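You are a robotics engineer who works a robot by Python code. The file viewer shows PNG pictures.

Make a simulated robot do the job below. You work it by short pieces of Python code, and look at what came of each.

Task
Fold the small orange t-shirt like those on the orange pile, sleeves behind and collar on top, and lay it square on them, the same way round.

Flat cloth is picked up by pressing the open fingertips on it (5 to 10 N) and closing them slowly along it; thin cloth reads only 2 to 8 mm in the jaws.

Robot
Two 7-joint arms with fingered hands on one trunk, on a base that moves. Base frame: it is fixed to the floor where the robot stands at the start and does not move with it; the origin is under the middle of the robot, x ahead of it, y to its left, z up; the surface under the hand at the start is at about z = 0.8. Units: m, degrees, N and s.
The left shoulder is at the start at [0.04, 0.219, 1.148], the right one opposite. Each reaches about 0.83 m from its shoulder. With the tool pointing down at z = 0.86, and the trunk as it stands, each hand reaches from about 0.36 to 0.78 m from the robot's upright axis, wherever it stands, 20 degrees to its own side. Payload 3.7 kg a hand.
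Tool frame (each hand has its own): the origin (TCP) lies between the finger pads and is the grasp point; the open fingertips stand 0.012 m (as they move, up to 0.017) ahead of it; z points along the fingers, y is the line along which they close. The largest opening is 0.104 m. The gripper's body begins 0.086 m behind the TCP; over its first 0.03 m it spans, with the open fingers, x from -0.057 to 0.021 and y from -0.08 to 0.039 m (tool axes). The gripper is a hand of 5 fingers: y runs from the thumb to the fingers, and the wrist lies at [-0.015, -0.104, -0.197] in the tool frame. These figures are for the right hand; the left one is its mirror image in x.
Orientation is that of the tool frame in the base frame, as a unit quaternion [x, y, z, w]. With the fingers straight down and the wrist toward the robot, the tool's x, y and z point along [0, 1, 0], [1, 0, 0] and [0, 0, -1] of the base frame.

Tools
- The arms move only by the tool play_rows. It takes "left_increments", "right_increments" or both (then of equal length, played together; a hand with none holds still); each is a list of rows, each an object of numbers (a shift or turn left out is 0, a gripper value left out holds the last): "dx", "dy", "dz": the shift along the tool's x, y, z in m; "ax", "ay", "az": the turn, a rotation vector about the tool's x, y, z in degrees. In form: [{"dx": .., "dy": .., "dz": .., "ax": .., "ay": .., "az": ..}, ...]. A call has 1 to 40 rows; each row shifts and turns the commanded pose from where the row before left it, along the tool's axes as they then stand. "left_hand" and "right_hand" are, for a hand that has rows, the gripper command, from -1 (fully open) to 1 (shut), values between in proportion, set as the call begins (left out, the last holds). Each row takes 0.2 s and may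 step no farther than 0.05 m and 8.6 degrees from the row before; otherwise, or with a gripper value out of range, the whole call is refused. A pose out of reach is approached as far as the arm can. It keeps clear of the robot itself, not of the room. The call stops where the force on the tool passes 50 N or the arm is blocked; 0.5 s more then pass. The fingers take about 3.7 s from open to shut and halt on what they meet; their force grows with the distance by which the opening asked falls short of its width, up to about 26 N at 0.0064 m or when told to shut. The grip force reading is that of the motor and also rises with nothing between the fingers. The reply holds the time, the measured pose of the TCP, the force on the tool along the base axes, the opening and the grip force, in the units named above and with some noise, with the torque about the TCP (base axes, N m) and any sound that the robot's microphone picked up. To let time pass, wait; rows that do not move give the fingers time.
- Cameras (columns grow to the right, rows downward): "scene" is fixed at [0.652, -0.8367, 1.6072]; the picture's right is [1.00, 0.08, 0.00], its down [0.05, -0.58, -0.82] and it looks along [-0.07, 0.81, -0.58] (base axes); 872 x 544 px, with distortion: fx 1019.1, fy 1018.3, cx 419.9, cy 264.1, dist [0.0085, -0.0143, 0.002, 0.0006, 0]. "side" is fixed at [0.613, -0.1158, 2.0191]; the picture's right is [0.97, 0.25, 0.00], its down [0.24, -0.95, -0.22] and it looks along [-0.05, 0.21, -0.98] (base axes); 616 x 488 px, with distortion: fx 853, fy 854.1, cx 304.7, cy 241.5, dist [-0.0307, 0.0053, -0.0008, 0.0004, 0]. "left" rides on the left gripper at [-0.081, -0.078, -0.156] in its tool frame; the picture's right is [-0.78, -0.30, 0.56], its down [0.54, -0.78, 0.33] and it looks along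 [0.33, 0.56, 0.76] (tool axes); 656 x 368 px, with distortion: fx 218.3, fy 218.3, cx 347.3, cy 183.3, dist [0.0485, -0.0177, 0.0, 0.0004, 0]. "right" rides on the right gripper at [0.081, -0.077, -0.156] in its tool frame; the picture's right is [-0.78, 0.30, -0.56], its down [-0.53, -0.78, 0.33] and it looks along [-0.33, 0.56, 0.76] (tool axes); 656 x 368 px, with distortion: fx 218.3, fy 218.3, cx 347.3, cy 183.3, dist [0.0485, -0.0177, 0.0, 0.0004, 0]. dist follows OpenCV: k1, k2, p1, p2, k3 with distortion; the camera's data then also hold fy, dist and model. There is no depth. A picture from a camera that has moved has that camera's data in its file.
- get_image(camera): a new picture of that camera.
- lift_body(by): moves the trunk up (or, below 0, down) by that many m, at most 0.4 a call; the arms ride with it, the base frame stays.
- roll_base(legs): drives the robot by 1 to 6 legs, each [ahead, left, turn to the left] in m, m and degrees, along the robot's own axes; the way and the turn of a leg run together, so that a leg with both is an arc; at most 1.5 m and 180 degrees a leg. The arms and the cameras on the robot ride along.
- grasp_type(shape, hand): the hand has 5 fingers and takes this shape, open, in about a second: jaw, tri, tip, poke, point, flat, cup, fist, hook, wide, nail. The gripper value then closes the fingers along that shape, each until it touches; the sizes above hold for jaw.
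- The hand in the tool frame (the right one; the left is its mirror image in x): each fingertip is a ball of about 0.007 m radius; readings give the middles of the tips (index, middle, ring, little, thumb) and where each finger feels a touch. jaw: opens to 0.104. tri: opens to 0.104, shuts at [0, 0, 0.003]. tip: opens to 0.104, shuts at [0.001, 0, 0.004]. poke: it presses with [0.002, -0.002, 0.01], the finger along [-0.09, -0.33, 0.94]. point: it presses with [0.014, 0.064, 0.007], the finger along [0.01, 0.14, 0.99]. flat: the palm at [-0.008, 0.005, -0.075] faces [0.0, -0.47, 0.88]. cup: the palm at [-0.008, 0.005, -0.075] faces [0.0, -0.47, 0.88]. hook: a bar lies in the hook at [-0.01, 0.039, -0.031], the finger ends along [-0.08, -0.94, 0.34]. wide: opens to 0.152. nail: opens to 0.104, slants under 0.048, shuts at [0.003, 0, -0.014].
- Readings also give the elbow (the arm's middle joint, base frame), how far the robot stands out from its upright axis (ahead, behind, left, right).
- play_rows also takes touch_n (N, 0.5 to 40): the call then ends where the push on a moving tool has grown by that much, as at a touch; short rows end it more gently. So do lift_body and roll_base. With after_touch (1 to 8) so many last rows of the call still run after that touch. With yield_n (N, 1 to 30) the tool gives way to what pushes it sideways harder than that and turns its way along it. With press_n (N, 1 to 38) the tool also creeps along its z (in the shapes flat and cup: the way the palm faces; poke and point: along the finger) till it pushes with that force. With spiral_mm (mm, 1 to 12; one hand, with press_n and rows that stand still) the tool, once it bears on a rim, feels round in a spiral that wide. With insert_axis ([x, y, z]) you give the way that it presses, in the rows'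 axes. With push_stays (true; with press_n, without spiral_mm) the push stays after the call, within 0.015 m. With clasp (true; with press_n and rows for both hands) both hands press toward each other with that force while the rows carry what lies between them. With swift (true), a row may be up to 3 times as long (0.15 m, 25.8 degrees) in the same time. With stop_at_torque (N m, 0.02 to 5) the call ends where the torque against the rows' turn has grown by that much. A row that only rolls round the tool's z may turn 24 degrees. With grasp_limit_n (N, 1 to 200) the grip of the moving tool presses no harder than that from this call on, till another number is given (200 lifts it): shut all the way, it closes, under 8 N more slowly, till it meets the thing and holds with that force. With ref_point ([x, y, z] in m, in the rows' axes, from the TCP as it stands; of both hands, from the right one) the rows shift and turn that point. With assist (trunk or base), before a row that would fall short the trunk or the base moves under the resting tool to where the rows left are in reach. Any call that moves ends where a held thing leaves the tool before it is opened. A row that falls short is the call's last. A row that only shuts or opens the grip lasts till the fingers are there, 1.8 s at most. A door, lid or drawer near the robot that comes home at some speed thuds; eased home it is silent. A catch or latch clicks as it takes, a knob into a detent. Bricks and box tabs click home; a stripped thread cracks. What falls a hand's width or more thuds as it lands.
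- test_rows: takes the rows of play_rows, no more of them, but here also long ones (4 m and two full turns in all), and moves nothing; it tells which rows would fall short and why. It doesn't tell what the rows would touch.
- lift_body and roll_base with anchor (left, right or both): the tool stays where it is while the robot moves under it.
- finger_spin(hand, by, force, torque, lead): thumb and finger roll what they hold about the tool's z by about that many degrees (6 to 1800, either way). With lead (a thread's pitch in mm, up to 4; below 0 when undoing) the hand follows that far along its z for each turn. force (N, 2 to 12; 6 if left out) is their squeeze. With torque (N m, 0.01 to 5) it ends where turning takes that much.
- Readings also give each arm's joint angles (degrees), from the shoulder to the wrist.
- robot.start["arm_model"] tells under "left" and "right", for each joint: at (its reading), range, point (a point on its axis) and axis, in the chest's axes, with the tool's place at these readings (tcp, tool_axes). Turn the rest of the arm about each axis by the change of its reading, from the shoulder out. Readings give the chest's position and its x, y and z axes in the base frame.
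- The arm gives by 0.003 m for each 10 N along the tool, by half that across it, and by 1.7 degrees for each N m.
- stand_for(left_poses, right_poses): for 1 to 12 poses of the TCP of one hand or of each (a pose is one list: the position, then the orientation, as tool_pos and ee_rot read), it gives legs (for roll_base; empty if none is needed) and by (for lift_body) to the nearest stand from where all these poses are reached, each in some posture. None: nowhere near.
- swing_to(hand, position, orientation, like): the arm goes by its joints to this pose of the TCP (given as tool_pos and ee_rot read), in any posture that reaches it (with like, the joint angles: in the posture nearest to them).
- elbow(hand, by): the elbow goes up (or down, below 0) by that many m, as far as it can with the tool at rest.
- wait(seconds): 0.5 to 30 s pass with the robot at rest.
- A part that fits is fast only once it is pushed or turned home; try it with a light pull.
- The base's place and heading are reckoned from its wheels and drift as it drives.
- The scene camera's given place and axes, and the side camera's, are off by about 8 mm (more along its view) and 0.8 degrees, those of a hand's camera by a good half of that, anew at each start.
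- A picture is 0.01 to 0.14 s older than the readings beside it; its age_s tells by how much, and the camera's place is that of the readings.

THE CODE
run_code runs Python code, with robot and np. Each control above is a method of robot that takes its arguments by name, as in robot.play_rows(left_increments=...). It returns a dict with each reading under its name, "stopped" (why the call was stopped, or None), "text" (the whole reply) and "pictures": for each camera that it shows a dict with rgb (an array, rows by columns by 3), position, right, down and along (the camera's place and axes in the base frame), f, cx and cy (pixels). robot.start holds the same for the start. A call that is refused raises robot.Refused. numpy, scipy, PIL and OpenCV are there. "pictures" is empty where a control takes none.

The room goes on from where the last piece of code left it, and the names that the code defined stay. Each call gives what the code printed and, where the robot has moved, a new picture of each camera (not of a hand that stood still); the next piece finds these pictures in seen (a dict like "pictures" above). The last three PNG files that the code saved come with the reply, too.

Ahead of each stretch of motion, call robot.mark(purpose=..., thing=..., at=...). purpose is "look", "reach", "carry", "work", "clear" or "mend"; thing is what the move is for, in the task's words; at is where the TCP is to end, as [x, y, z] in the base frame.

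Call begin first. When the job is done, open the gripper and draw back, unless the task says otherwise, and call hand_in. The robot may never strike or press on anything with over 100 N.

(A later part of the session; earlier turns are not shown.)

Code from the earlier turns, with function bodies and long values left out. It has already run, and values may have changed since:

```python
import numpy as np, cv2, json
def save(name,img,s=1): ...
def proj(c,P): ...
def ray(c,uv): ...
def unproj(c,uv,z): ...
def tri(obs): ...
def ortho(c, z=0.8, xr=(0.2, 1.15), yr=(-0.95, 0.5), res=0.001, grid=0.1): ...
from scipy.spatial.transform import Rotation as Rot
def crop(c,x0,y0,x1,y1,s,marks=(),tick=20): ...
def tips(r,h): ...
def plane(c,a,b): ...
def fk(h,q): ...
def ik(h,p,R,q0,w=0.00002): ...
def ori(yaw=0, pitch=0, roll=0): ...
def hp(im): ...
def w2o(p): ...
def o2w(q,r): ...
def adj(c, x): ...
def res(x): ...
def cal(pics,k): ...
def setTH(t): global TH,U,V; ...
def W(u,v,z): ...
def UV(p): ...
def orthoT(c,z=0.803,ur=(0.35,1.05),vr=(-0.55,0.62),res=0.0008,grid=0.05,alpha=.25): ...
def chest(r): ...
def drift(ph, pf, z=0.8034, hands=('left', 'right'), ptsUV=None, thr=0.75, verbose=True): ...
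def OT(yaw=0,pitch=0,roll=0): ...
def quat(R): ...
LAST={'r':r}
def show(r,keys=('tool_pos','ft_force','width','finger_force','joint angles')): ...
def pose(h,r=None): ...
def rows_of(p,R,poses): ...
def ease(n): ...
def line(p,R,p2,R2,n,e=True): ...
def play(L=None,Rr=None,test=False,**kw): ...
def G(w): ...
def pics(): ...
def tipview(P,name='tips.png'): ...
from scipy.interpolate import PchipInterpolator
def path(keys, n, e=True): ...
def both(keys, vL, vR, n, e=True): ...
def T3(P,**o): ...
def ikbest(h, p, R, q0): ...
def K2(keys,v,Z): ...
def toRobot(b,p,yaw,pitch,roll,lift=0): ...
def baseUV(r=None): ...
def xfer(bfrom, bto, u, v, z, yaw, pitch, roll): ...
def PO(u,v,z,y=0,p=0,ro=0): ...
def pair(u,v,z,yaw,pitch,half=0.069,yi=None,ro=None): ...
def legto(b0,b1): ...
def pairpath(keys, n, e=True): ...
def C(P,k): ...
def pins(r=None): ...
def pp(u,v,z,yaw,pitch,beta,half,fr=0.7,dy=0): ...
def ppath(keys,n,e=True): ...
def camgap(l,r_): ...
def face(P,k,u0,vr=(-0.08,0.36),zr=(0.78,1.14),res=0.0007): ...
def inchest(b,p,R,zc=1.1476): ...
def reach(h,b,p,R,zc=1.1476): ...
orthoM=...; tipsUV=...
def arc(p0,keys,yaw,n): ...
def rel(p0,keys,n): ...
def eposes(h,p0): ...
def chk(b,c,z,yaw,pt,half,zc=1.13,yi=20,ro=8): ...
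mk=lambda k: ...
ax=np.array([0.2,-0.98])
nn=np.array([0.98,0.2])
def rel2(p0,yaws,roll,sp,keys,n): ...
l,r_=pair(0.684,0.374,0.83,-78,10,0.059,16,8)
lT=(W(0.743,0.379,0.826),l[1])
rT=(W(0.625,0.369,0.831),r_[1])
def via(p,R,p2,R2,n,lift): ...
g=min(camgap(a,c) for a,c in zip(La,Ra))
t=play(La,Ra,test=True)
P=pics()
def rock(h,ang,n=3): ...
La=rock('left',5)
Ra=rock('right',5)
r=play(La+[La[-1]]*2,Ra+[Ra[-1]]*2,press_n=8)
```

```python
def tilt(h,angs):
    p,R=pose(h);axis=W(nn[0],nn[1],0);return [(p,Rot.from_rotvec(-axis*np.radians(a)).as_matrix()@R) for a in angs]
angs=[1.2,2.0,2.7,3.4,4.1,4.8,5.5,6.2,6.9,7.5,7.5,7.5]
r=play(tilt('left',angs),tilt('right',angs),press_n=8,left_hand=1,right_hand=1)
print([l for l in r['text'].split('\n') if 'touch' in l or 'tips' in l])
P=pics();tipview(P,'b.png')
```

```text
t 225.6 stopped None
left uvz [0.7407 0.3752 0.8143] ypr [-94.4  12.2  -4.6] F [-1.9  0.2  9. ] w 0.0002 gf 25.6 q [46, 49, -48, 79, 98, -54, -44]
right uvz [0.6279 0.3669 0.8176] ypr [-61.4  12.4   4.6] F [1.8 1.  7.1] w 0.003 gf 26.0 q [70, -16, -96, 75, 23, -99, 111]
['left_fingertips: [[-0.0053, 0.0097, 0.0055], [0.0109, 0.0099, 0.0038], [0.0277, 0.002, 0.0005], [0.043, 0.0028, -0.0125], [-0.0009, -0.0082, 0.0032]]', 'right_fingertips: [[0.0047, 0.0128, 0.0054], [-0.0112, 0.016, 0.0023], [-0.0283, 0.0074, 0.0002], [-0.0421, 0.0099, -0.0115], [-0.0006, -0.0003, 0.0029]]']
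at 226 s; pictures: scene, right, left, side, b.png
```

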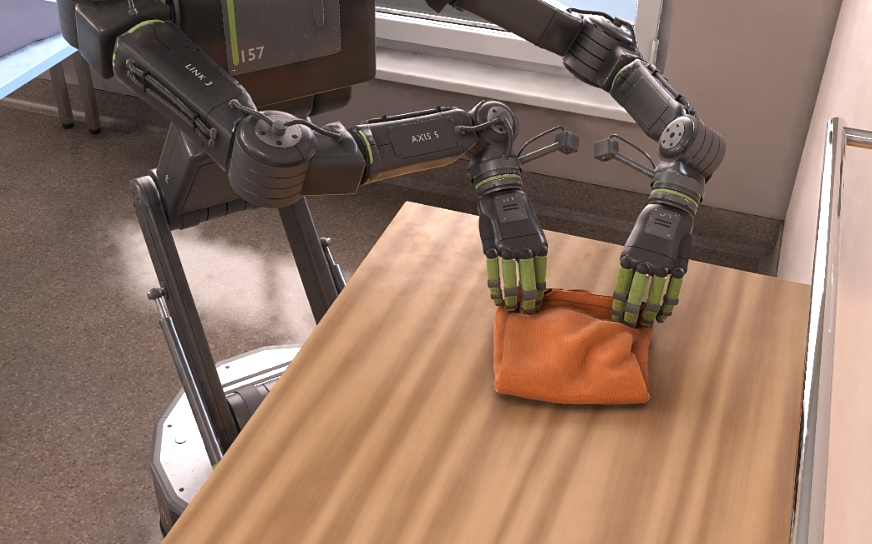

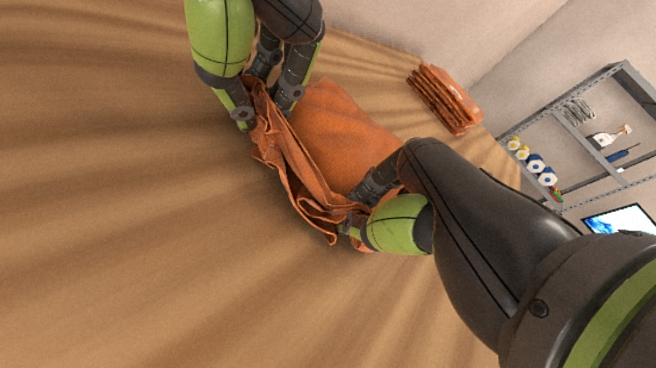

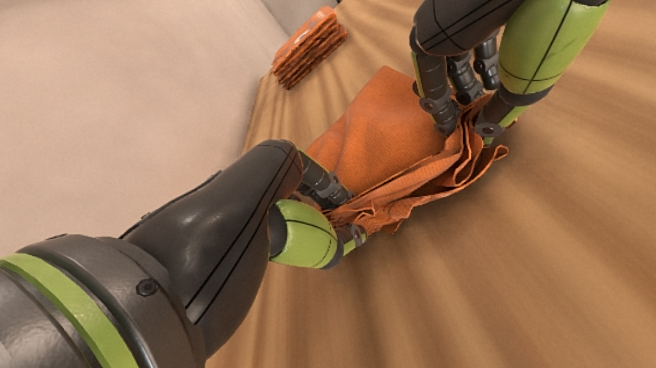

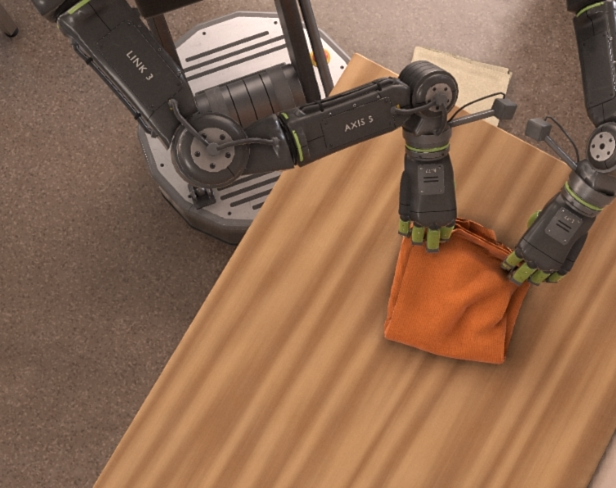

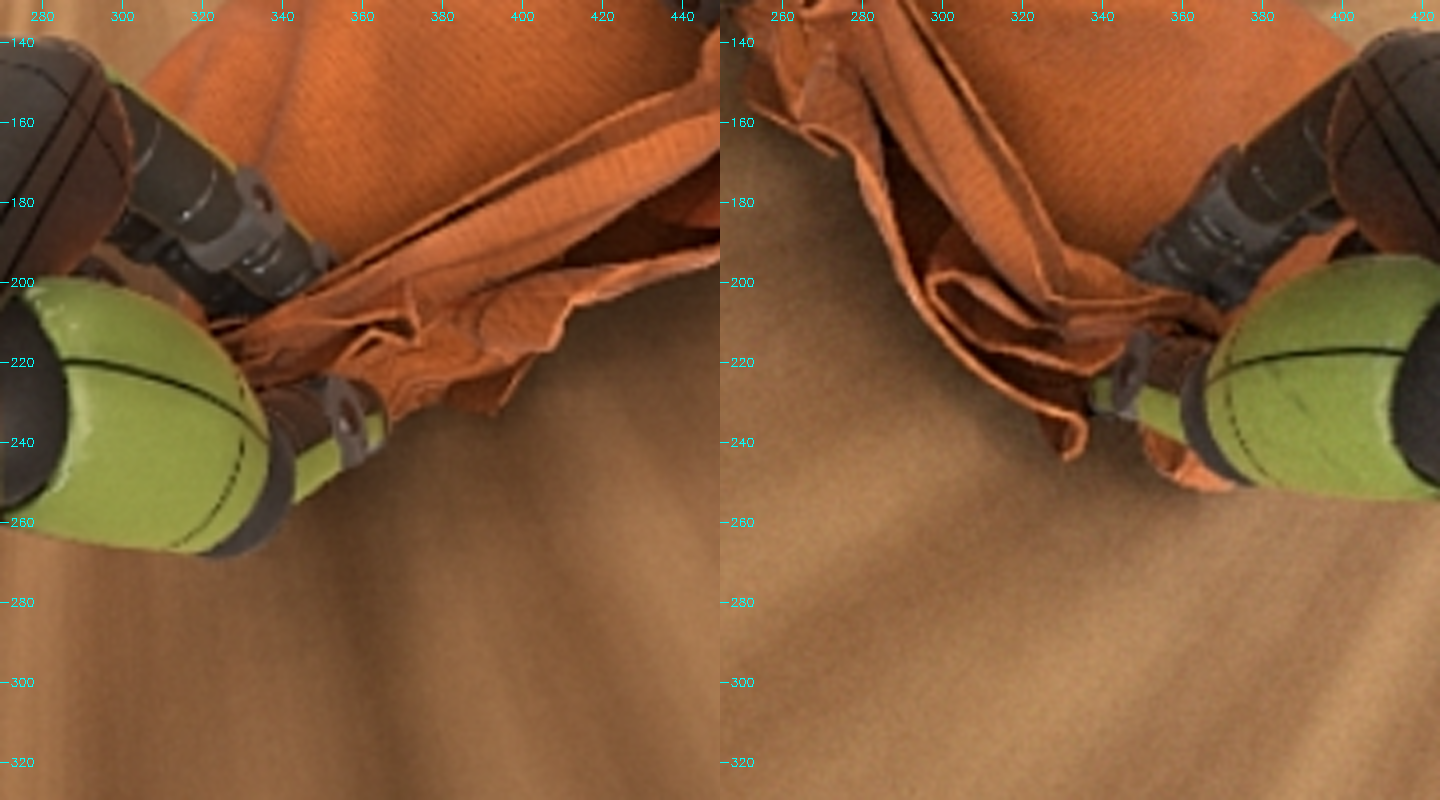

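```python
robot.mark(purpose='carry',thing='folded orange t-shirt: to the orange pile',at=W(0.80,-0.197,0.87).tolist())
def rigid(keys,n,e=True):
    # keys: (s, du, dv, dz, dyaw, dpitch, droll) for both hands as one body, about the middle of the two TCPs
    (pl,Rl),(pr,Rr_)=pose('left'),pose('right');c=(pl+pr)/2;lat=(pl-pr)*[1,1,0];lat/=np.linalg.norm(lat);fw=np.cross(lat,[0,0,1.])
    K=np.array(keys,float);f=PchipInterpolator(K[:,0],K[:,1:]);S=ease(n) if e else np.arange(1,n+1)/n;A=[];B=[]
    for k in f(S*K[-1,0]):
        Q=Rot.from_euler('z',k[3],degrees=True).as_matrix()@Rot.from_rotvec(fw*np.radians(k[5])).as_matrix()@Rot.from_rotvec(-lat*np.radians(k[4])).as_matrix()
        o=c+W(*k[:3]);A.append((o+Q@(pl-c),Q@Rl));B.append((o+Q@(pr-c),Q@Rr_))
    return A,B
La,Ra=rigid([(0,0,0,0,0,0,0),(0.4,*(0.004*ax),0.03,0,0,0),(1,*(0.025*ax),0.085,0,-3,0)],8)
t=play(La,Ra,test=True)
if 'every row is in reach' in t['text']:
    r=play(La,Ra)
    P=pics();tipview(P,'b.png')
```

```text
every row is in reach
left fingertips at the last pose, as now bent (base frame): [[0.803, 0.131, 0.89], [0.819, 0.125, 0.89], [0.838, 0.127, 0.891], [0.853, 0.122, 0.902], [0.814, 0.146, 0.89]]
right fingertips at the last pose, as now bent (base frame): [[0.707, 0.146, 0.896], [0.695, 0.141, 0.898], [0.676, 0.145, 0.897], [0.661, 0.141, 0.908], [0.7, 0.159, 0.895]]
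t 227.8 stopped None
left uvz [0.7455 0.3513 0.8934] ypr [-94.3   8.6  -5.1] F [-0.1 -0.2 -0.3] w 0.0001 gf 25.8 q [59, 47, -49, 80, 94, -65, -32]
right uvz [0.6328 0.3406 0.8984] ypr [-61.8   9.4   5.4] F [ 0.3 -0.   0. ] w 0.0029 gf 25.9 q [78, -11, -88, 81, 32, -103, 106]
at 228 s; pictures: scene, right, left, side, b.png
```

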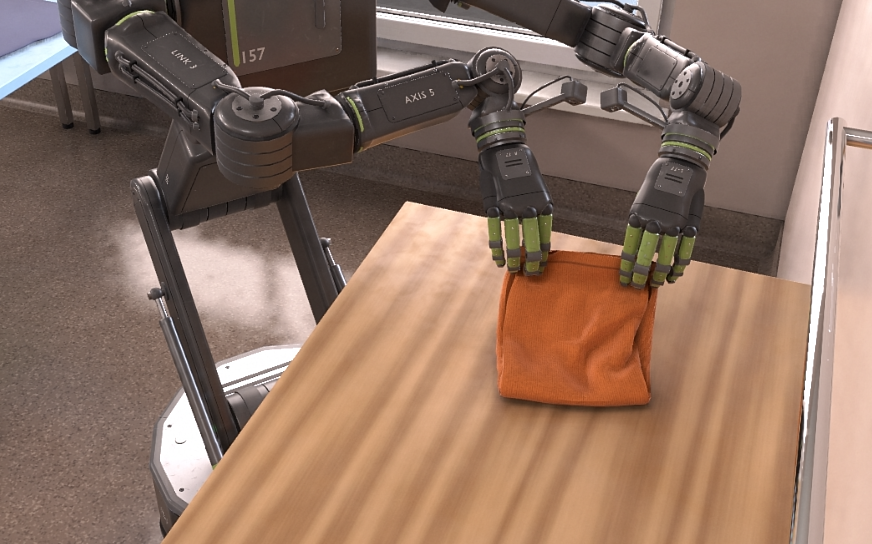

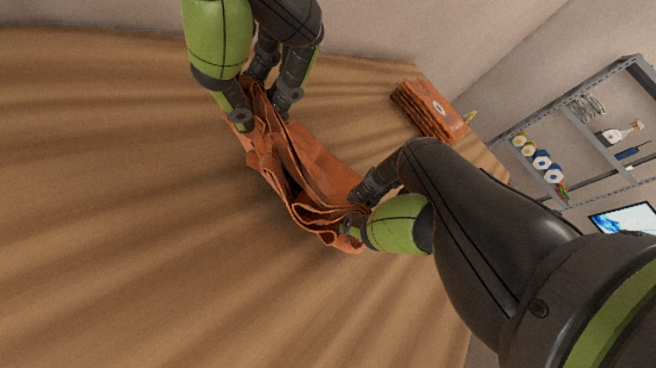

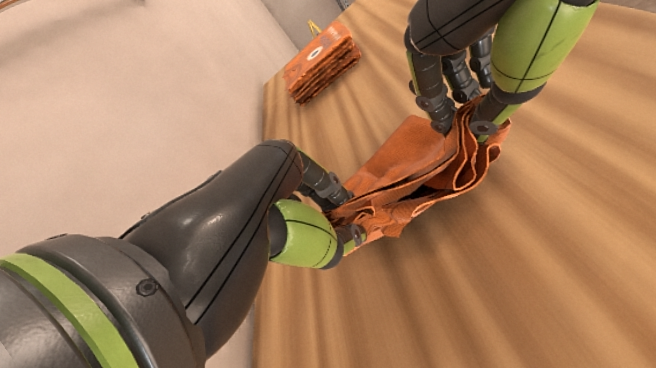

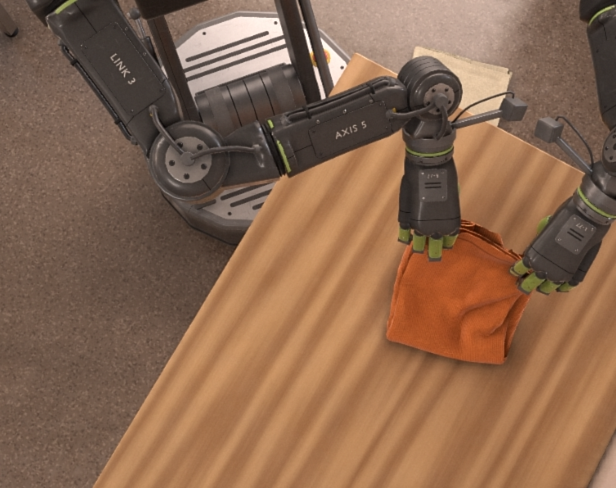

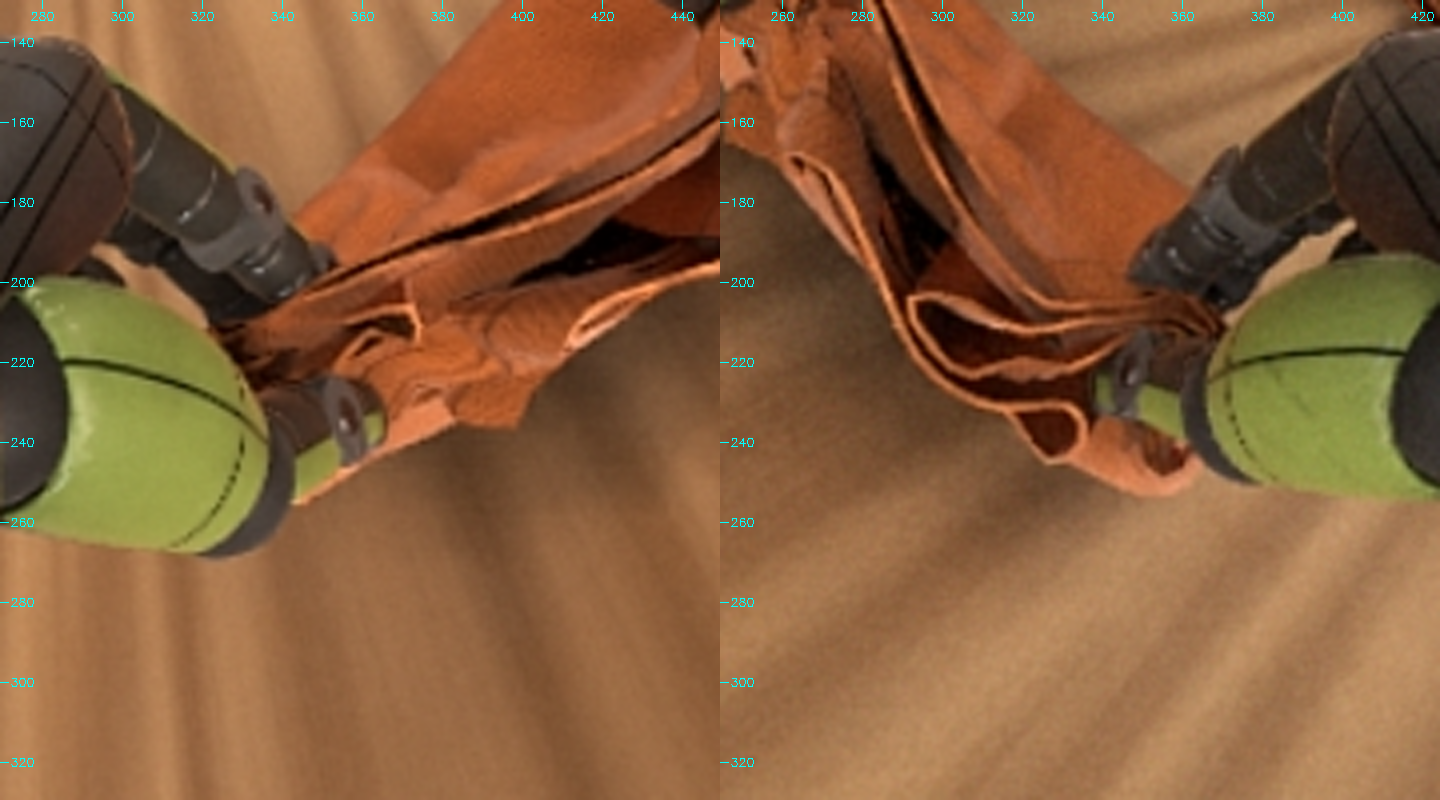

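```python
c0=UV((pose('left')[0]+pose('right')[0])/2);b=baseUV();print(c0,b)
hd=np.radians(b[2]);tg=np.array([b[0]+0.50*np.cos(hd),b[1]+0.50*np.sin(hd)]);d=tg-c0[:2]
keys=[(0,0,0,0,0,0,0),(0.22,*(0.05*ax),0.075,0,-5,0),(0.42,*(0.10*ax),0.14,0,-9,0),(0.62,*(0.11*ax+[-0.04,0]),0.172,10,-9,0),(1,*d,0.18,b[2]+78,-9,0)]
La,Ra=rigid(keys,20)
t=play(La,Ra,test=True)
if 'every row is in reach' in t['text']:
    r=play(La,Ra)
    P=pics();tipview(P,'b.png')
```

```text
[0.68916265 0.34595286 0.8959    ] [  0.16566258   0.56377566 -41.6       ]
every row is in reach
left fingertips at the last pose, as now bent (base frame): [[0.629, 0.093, 1.069], [0.645, 0.098, 1.068], [0.659, 0.111, 1.07], [0.675, 0.115, 1.08], [0.629, 0.112, 1.07]]
right fingertips at the last pose, as now bent (base frame): [[0.543, 0.046, 1.073], [0.537, 0.035, 1.075], [0.52, 0.028, 1.074], [0.511, 0.015, 1.083], [0.53, 0.052, 1.075]]
t 233.4 stopped None
left uvz [0.581  0.2696 1.0739] ypr [-58.3  -0.2  -6.3] F [ 0.  -0.1 -0.1] w 0.0001 gf 26.2 q [90, 30, -62, 103, 69, -91, 53]
right uvz [0.4981 0.194  1.0777] ypr [-25.9   1.    9. ] F [ 0.6  0.2 -0.1] w 0.0023 gf 25.7 q [97, 36, -71, 107, 75, -82, 58]
at 233 s; pictures: scene, right, left, side, b.png
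```

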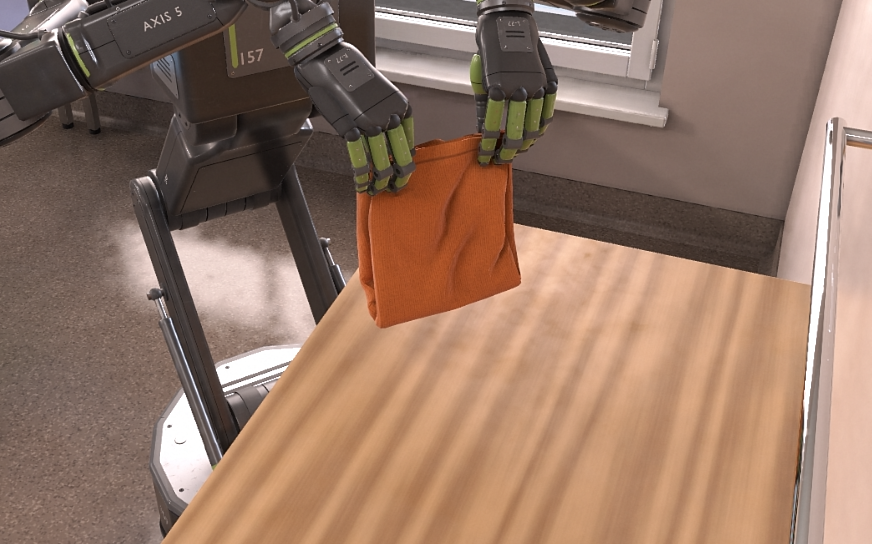

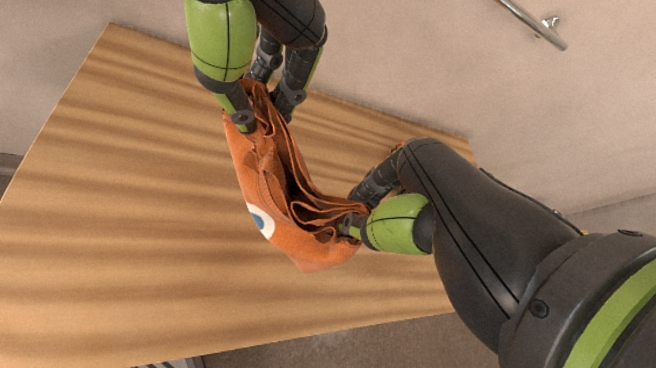

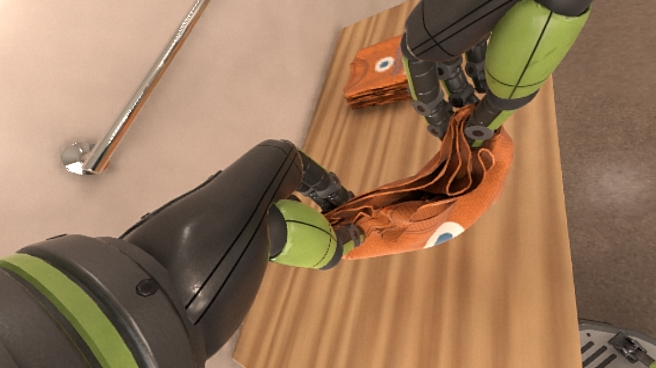

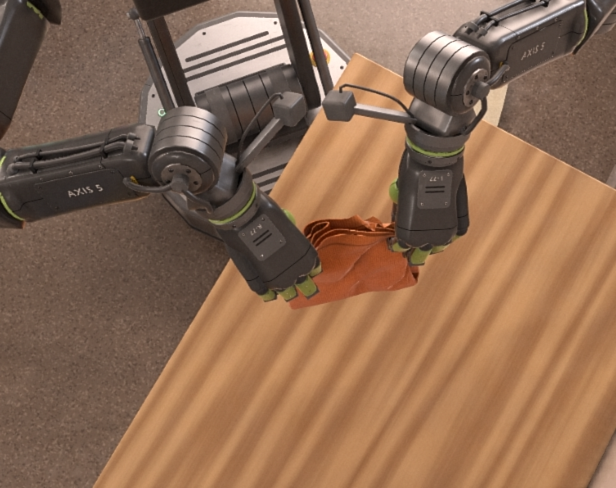

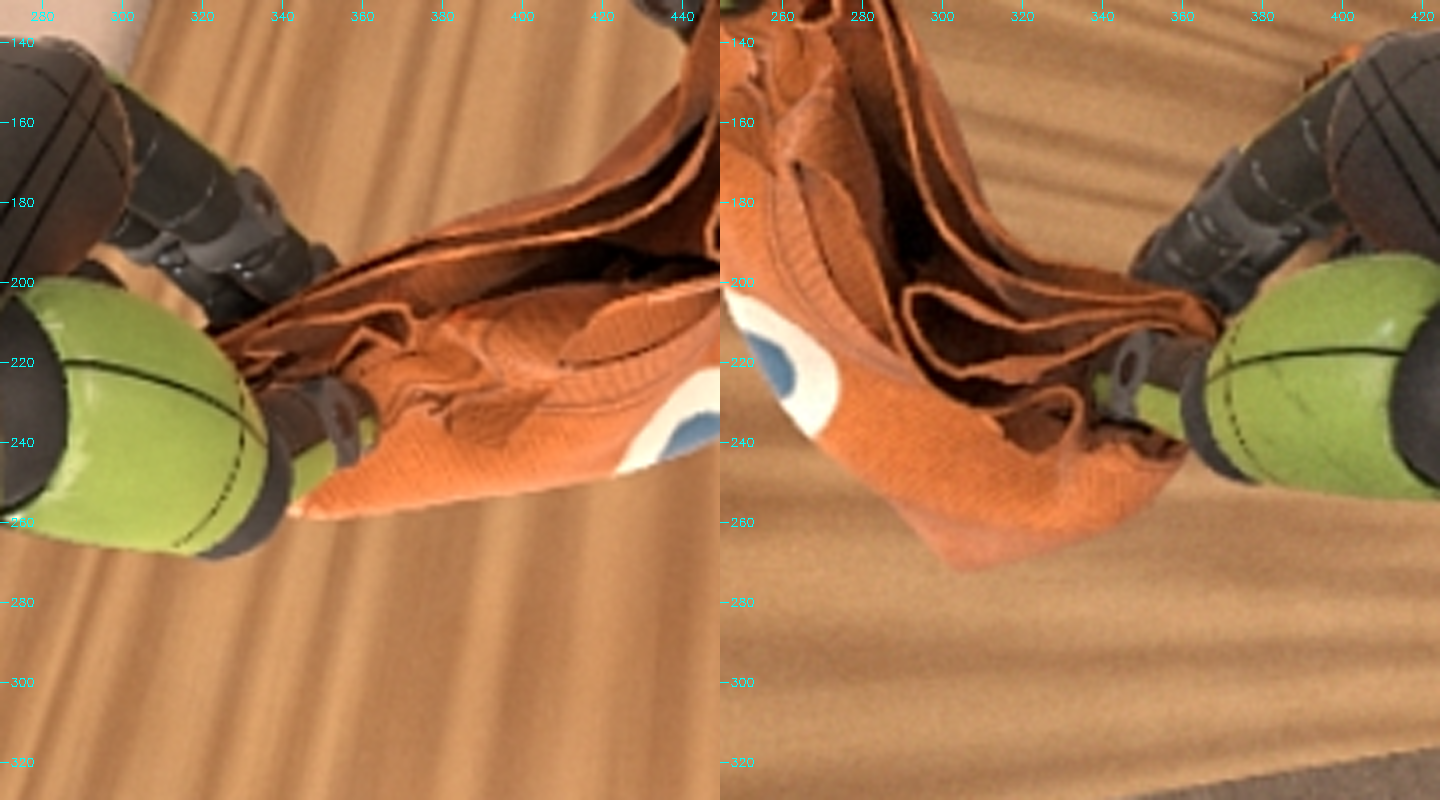

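```python
save('a.png',np.hstack([crop(P['scene'],340,120,540,340,4),crop(P['side'],260,160,460,380,4)]))
pR=T3(P,scene=(380,326),side=(292,308));pL=T3(P,scene=(521,284),side=(416,287))
(pl,_),(pr,_)=pose('left'),pose('right');c=(pl+pr)/2
hd=np.radians(baseUV()[2]);fw=W(np.cos(hd),np.sin(hd),0);lt=W(-np.sin(hd),np.cos(hd),0)
for nm,p in(('L tcp',pl),('R tcp',pr),('L corner',pL),('R corner',pR)): print(nm,np.round([(p-c)@fw,(p-c)@lt,(p-c)[2]],4))
```

```text
[0.5138 0.1502 0.9024] [[0.8, 0.0], [-0.6, -0.2]]
[0.6419 0.2523 0.9233] [[0.1, -0.0], [-0.1, -0.1]]
L tcp [ 0.0059  0.0558 -0.0019]
R tcp [-0.0059 -0.0558  0.0019]
L corner [ 0.0629  0.0833 -0.1525]
R corner [ 0.0349 -0.0781 -0.1734]
at 233 s; pictures: a.png
```

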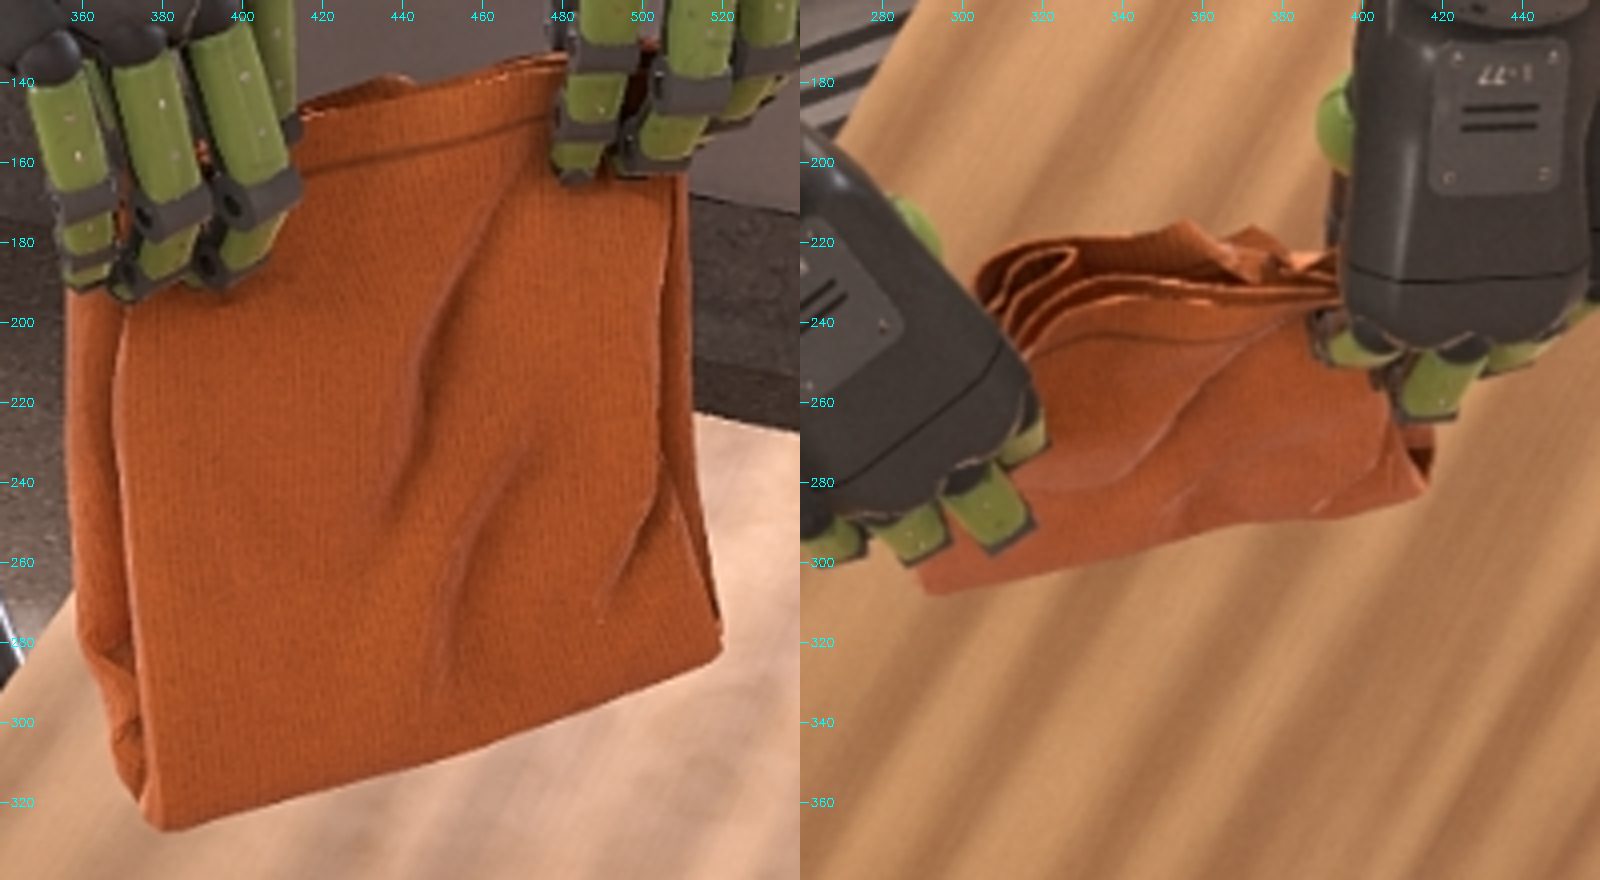

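```python
b=baseUV();hd=np.radians(b[2]);fw2=np.array([np.cos(hd),np.sin(hd)]);lt2=np.array([-np.sin(hd),np.cos(hd)])
cc=b[:2]+0.47*fw2
l,r_=pair(*cc,1.07,b[2],-24,0.0625,13,8)
lT=(l[0]+[0,0,-0.0065],l[1]);rT=(r_[0]+[0,0,0.0065],r_[1])
La=line(*pose('left'),*lT,8);Ra=line(*pose('right'),*rT,8)
print([round(camgap(a,c),3) for a,c in zip(La,Ra)])
t=play(La,Ra,test=True)
```

```text
[np.float64(0.045), np.float64(0.045), np.float64(0.045), np.float64(0.046), np.float64(0.047), np.float64(0.048), np.float64(0.049), np.float64(0.05)]
every row is in reach
left fingertips at the last pose, as now bent (base frame): [[0.614, 0.129, 1.056], [0.629, 0.135, 1.053], [0.643, 0.149, 1.055], [0.661, 0.15, 1.063], [0.615, 0.147, 1.063]]
right fingertips at the last pose, as now bent (base frame): [[0.523, 0.064, 1.072], [0.515, 0.055, 1.071], [0.498, 0.047, 1.073], [0.491, 0.032, 1.079], [0.511, 0.071, 1.079]]
at 234 s; pictures: scene, side
```

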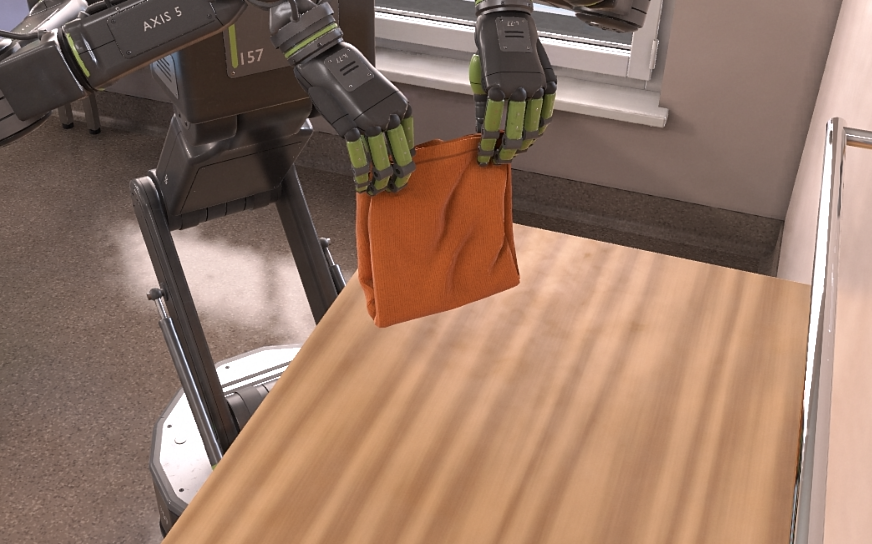

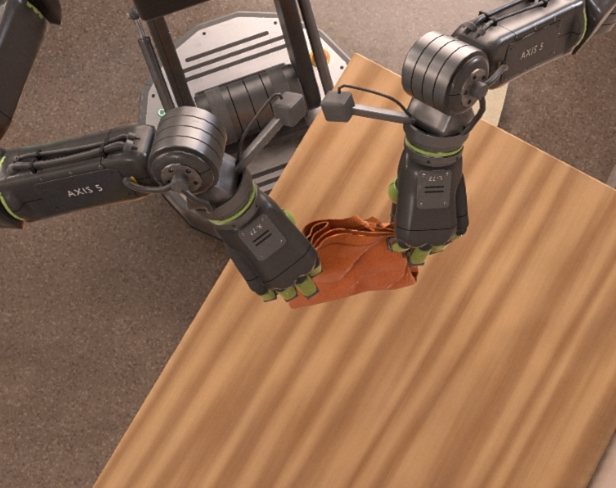

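```python
r=play(La,Ra)
P=pics();tipview(P,'b.png')
save('a.png',np.hstack([crop(P['scene'],300,110,520,350,4),crop(P['side'],220,120,440,360,4)]))
```

```text
t 236.6 stopped None
left uvz [0.5582 0.2989 1.0628] ypr [-55.4 -23.2 -13.9] F [-1.  -0.5  0.1] w 0.0 gf 25.9 q [89, 27, -60, 92, 86, -102, 57]
right uvz [0.4754 0.2051 1.082 ] ypr [-27.2 -23.1  13.6] F [1.  0.8 0. ] w 0.0017 gf 26.2 q [98, 29, -69, 90, 94, -97, 55]
at 237 s; pictures: scene, right, left, side, b.png, a.png
```

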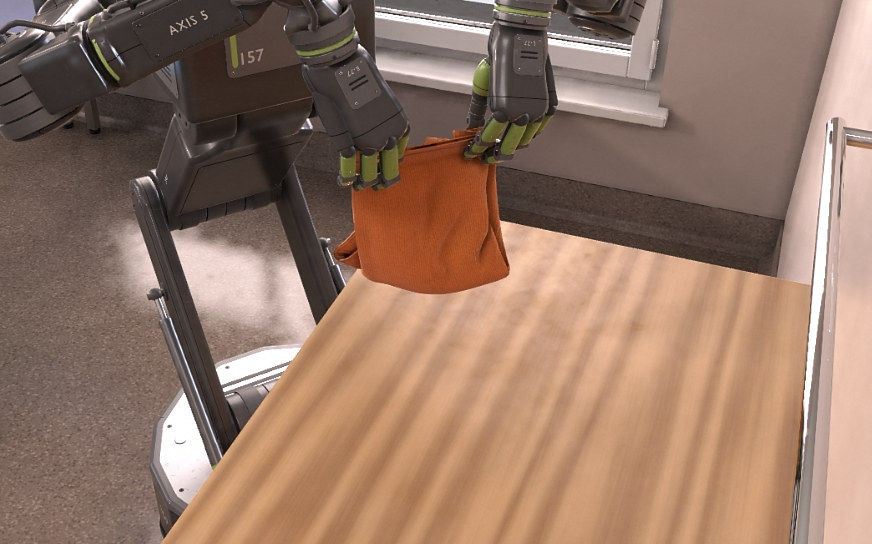

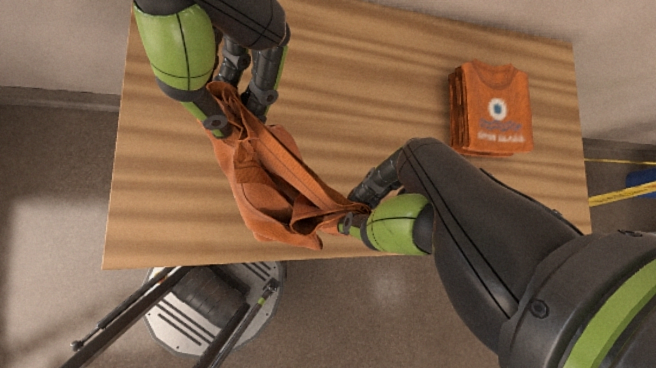

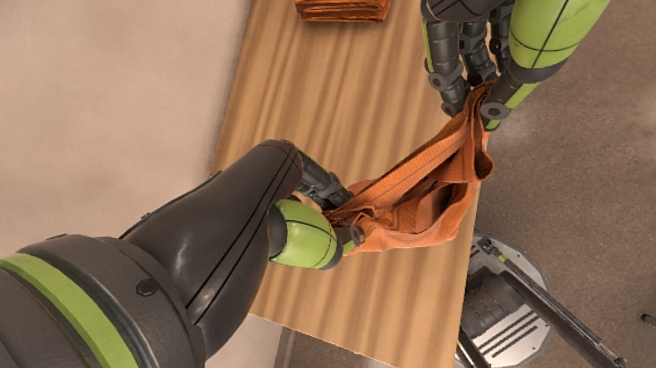

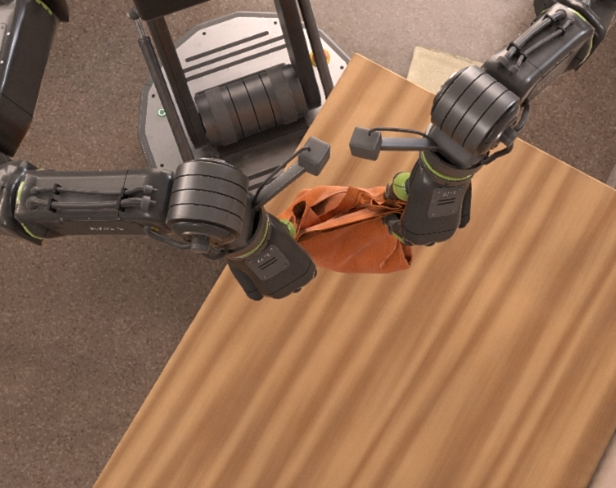

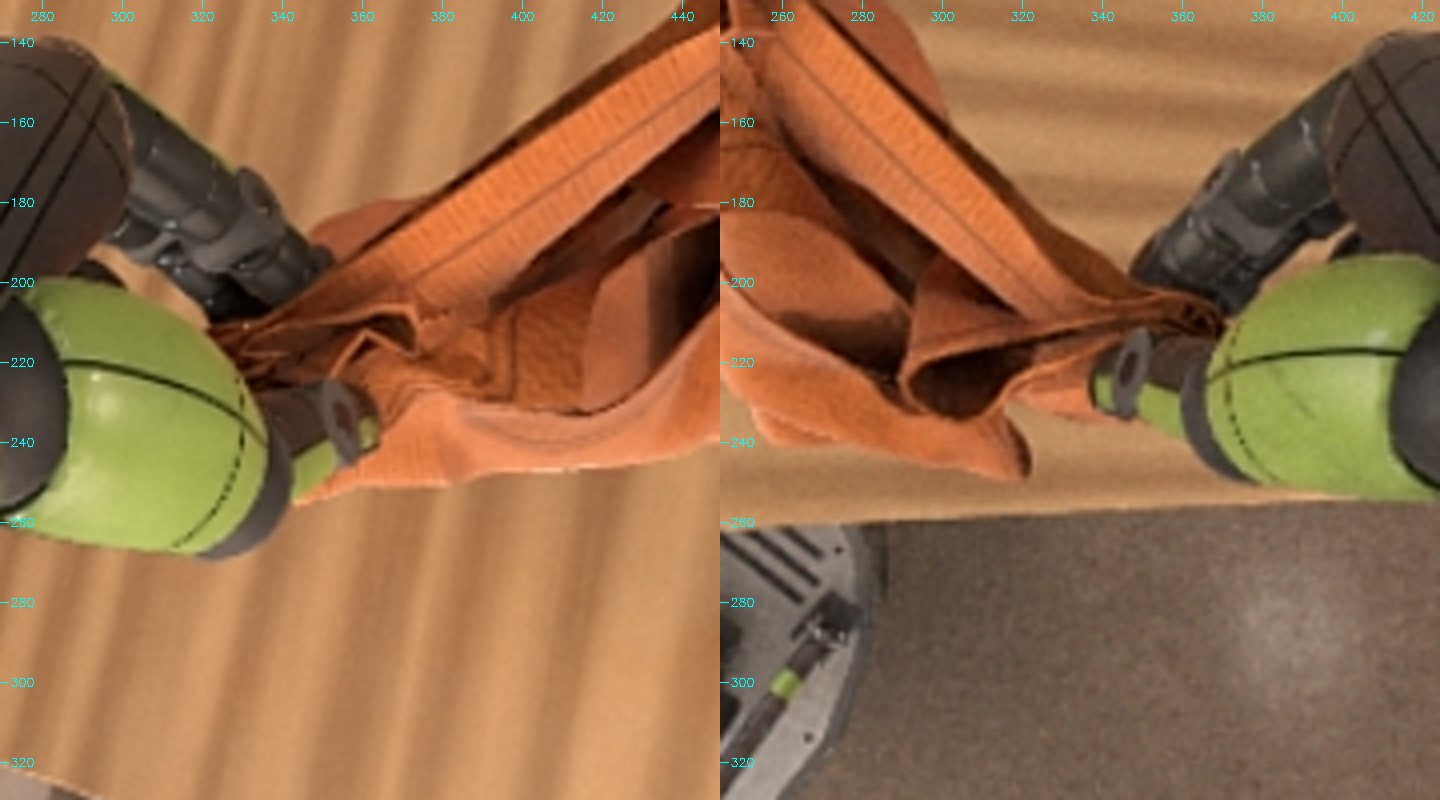

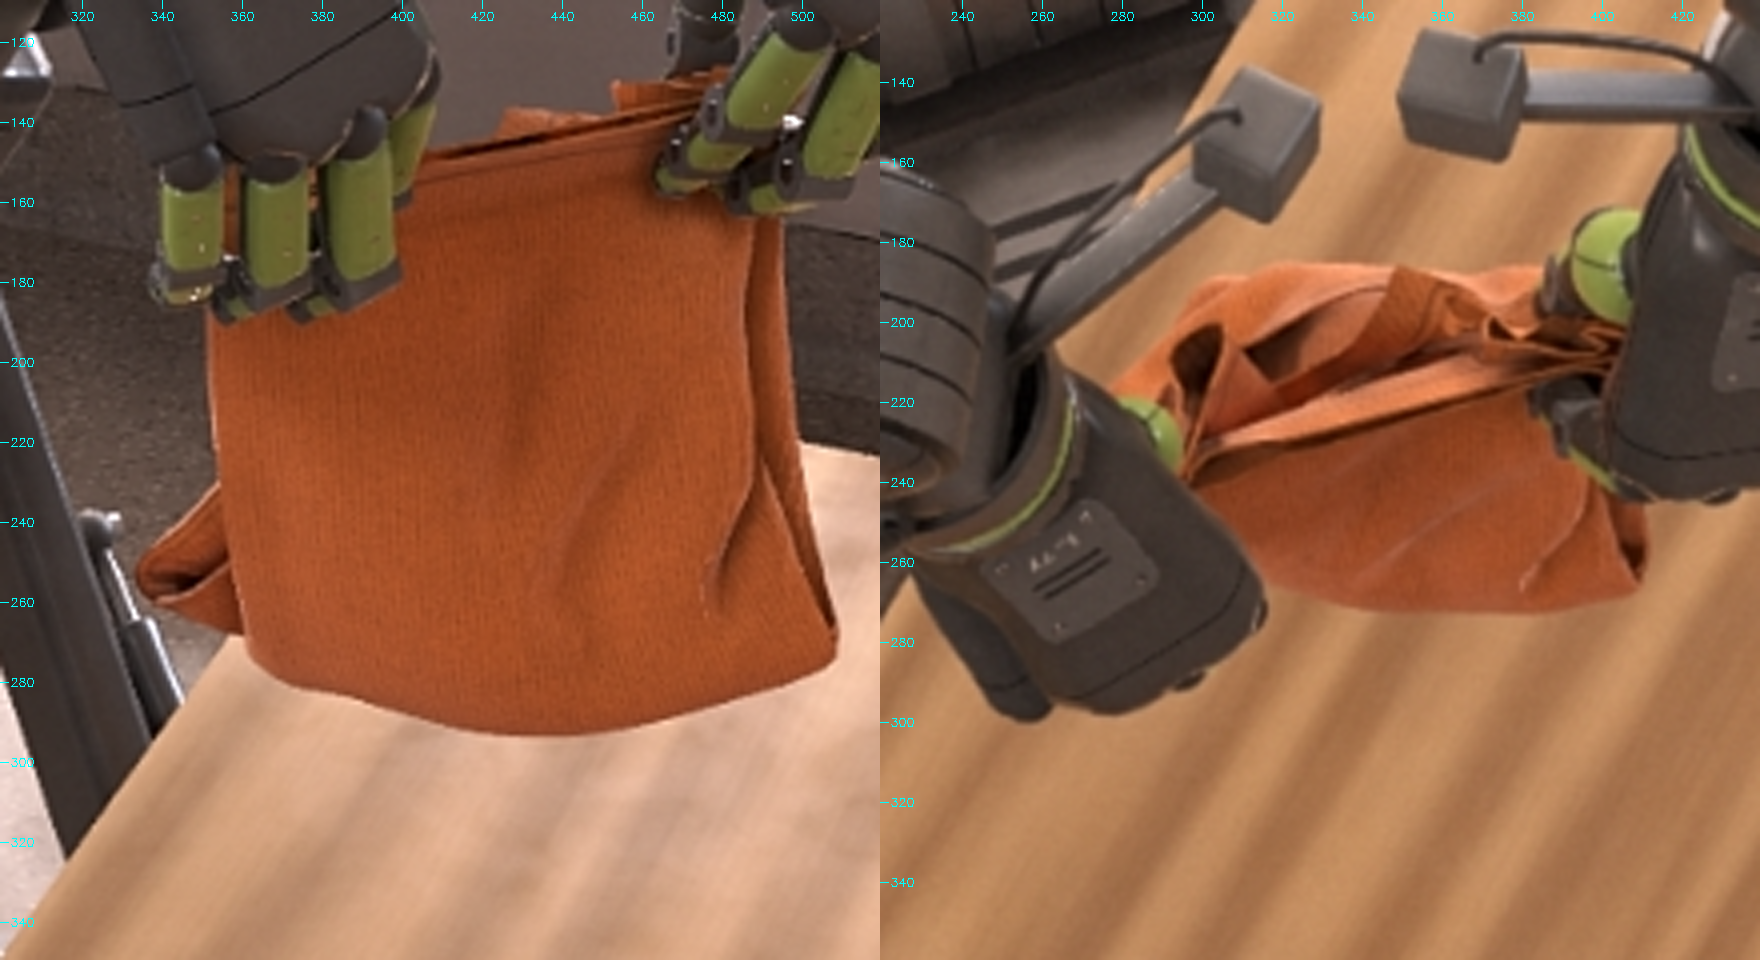

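```python
P=pics()
save('a.png',np.hstack([crop(P['left'],310,60,530,280,4),crop(P['right'],190,60,410,280,4)]))
(pl,_),(pr,_)=pose('left'),pose('right');c=(pl+pr)/2
def relp(p): return np.round([(p-c)@fw,(p-c)@lt,(p-c)[2]],4)
print(relp(pl),relp(pr))
p=T3(P,scene=(334,254),right=(321,248));print('sag corner',relp(p),[proj(C(P,k),p).round(0) for k in('left','side')])
p=T3(P,scene=(509,273),side=(410,266));print('L fold corner',relp(p))
print(LAST['r']['right_fingertips'],LAST['r']['left_fingertips'])
```

```text
[-0.0002  0.0626 -0.0096] [ 0.0002 -0.0626  0.0096]
[0.4292 0.2121 0.9366] [[-1.7, -0.4], [-0.4, -1.4]]
sag corner [-0.039  -0.088  -0.1358] [array([480., 171.]), array([259., 231.])]
[0.6219 0.2737 0.9186] [[0.1, -0.0], [-0.1, -0.1]]
L fold corner [ 0.0642  0.086  -0.1538]
[[0.0012, 0.0136, 0.0044], [-0.0102, 0.0155, 0.002], [-0.0283, 0.0074, 0.0002], [-0.0421, 0.0099, -0.0115], [-0.002, -0.001, 0.0028]] [[-0.0058, 0.0087, 0.0047], [0.0109, 0.0099, 0.0038], [0.0286, 0.0013, 0.0015], [0.043, 0.0028, -0.0125], [0.0012, -0.0083, 0.0032]]
at 237 s; pictures: a.png
```

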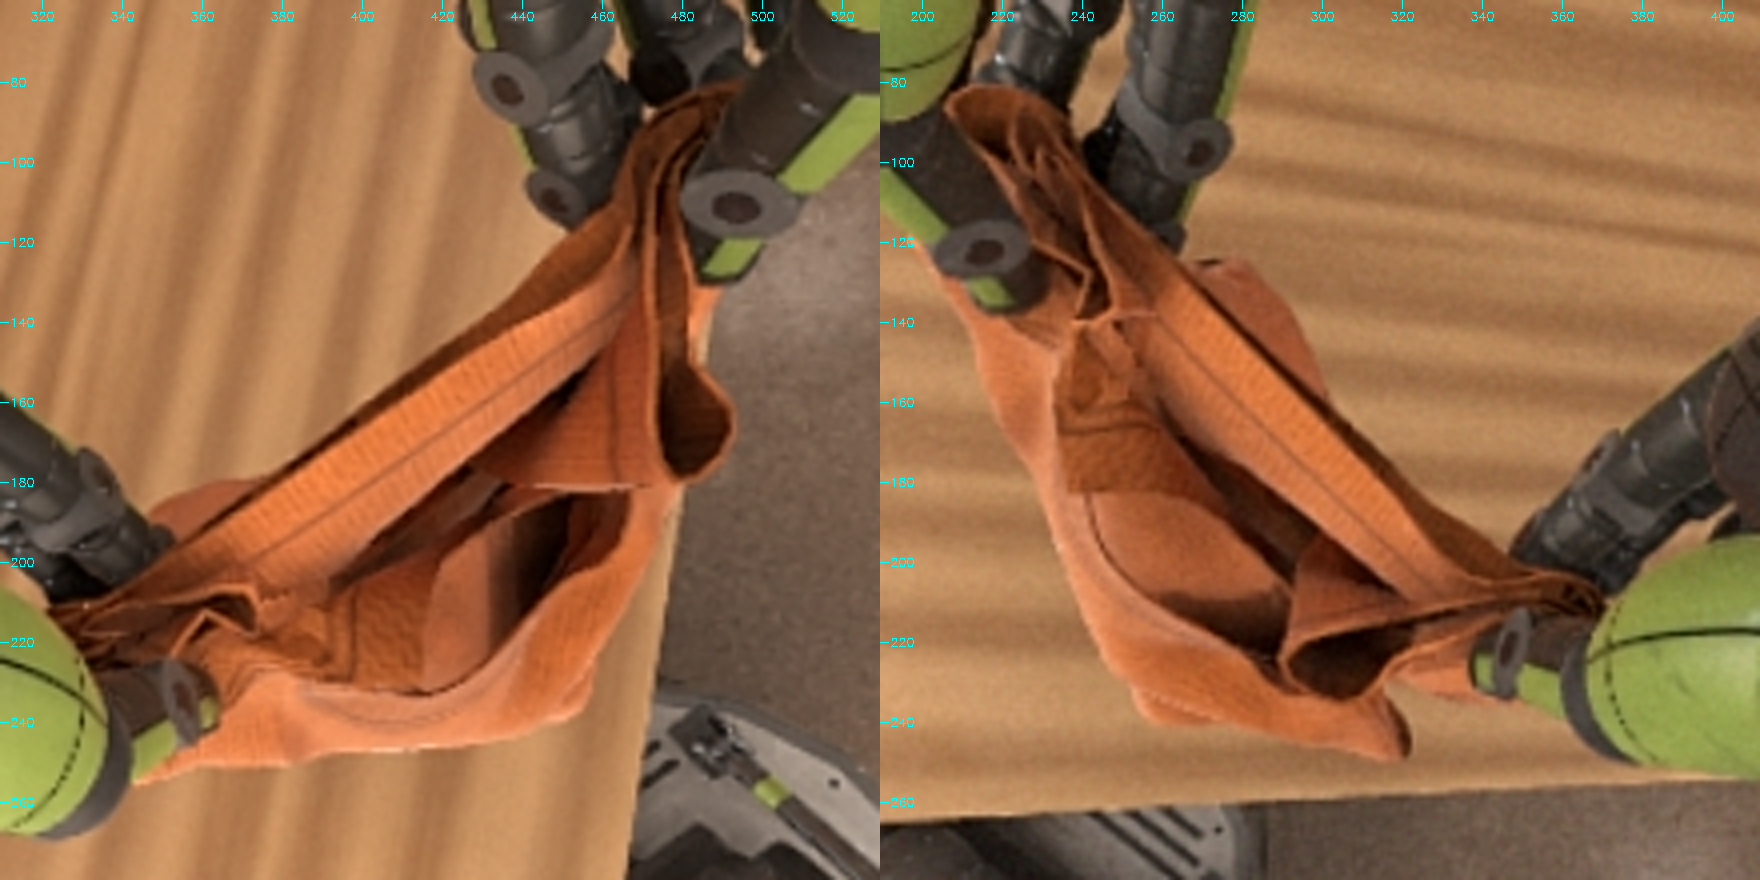

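```python
def carry(bb,keys,n,yi=13,ro=8,e=True):
    # keys: (s, ahead, left, z, pitch, half, dzL (left higher by), dfL (left further ahead by)) in the robot's frame
    hd=np.radians(bb[2]);f2=np.array([np.cos(hd),np.sin(hd)]);l2=np.array([-np.sin(hd),np.cos(hd)])
    K=np.array(keys,float);f=PchipInterpolator(K[:,0],K[:,1:]);S=ease(n) if e else np.arange(1,n+1)/n;A=[];B=[]
    for a,lf,z,pt,hf,dz,df in f(S*K[-1,0]):
        l,r_=pair(*(np.array(bb[:2])+a*f2+lf*l2),z,bb[2],pt,hf,yi,ro);o=W(*(df/2*f2),dz/2)
        A.append((l[0]+o,l[1]));B.append((r_[0]-o,r_[1]))
    return A,B
b=baseUV()
keys=[(0,0.47,0,1.07,-24,0.0625,-0.014,0),(0.27,0.455,0,0.99,-22,0.062,-0.012,0),(0.52,0.525,0,0.95,-20,0.062,-0.008,-0.004),(0.76,0.595,0,0.90,-15,0.062,-0.004,-0.008),(1,0.645,0,0.845,-10,0.062,0,-0.012)]
La,Ra=carry(b,keys,20)
print(min(camgap(a,c) for a,c in zip(La,Ra)))
t=play(La,Ra,test=True)
if 'every row is in reach' in t['text']:
    robot.mark(purpose='mend',thing='folded orange t-shirt: set it down to retake the slipped shoulder',at=La[-1][0].tolist())
    r=play(La,Ra)
    P=pics()
    save('a.png',np.hstack([crop(P['left'],290,60,590,368,3),crop(P['right'],130,60,430,368,3)]))
```

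```text
0.04743954625884227
every row is in reach
left fingertips at the last pose, as now bent (base frame): [[0.706, -0.014, 0.839], [0.722, -0.009, 0.837], [0.735, 0.005, 0.839], [0.752, 0.007, 0.848], [0.707, 0.004, 0.843]]
right fingertips at the last pose, as now bent (base frame): [[0.622, -0.089, 0.842], [0.614, -0.098, 0.843], [0.597, -0.106, 0.843], [0.589, -0.12, 0.851], [0.609, -0.081, 0.846]]
t 241.2 stopped None
left uvz [0.6846 0.185  0.8447] ypr [-55.  -10.  -10.1] F [-1.  -0.8  0.1] w 0.0 gf 25.9 q [72, 17, -69, 59, 63, -66, 30]
right uvz [0.6111 0.0852 0.8492] ypr [-28.4 -10.   10.6] F [0.9 0.9 0.4] w 0.0014 gf 26.1 q [78, 16, -80, 54, 73, -60, 29]
at 241 s; pictures: scene, right, left, side, a.png
```

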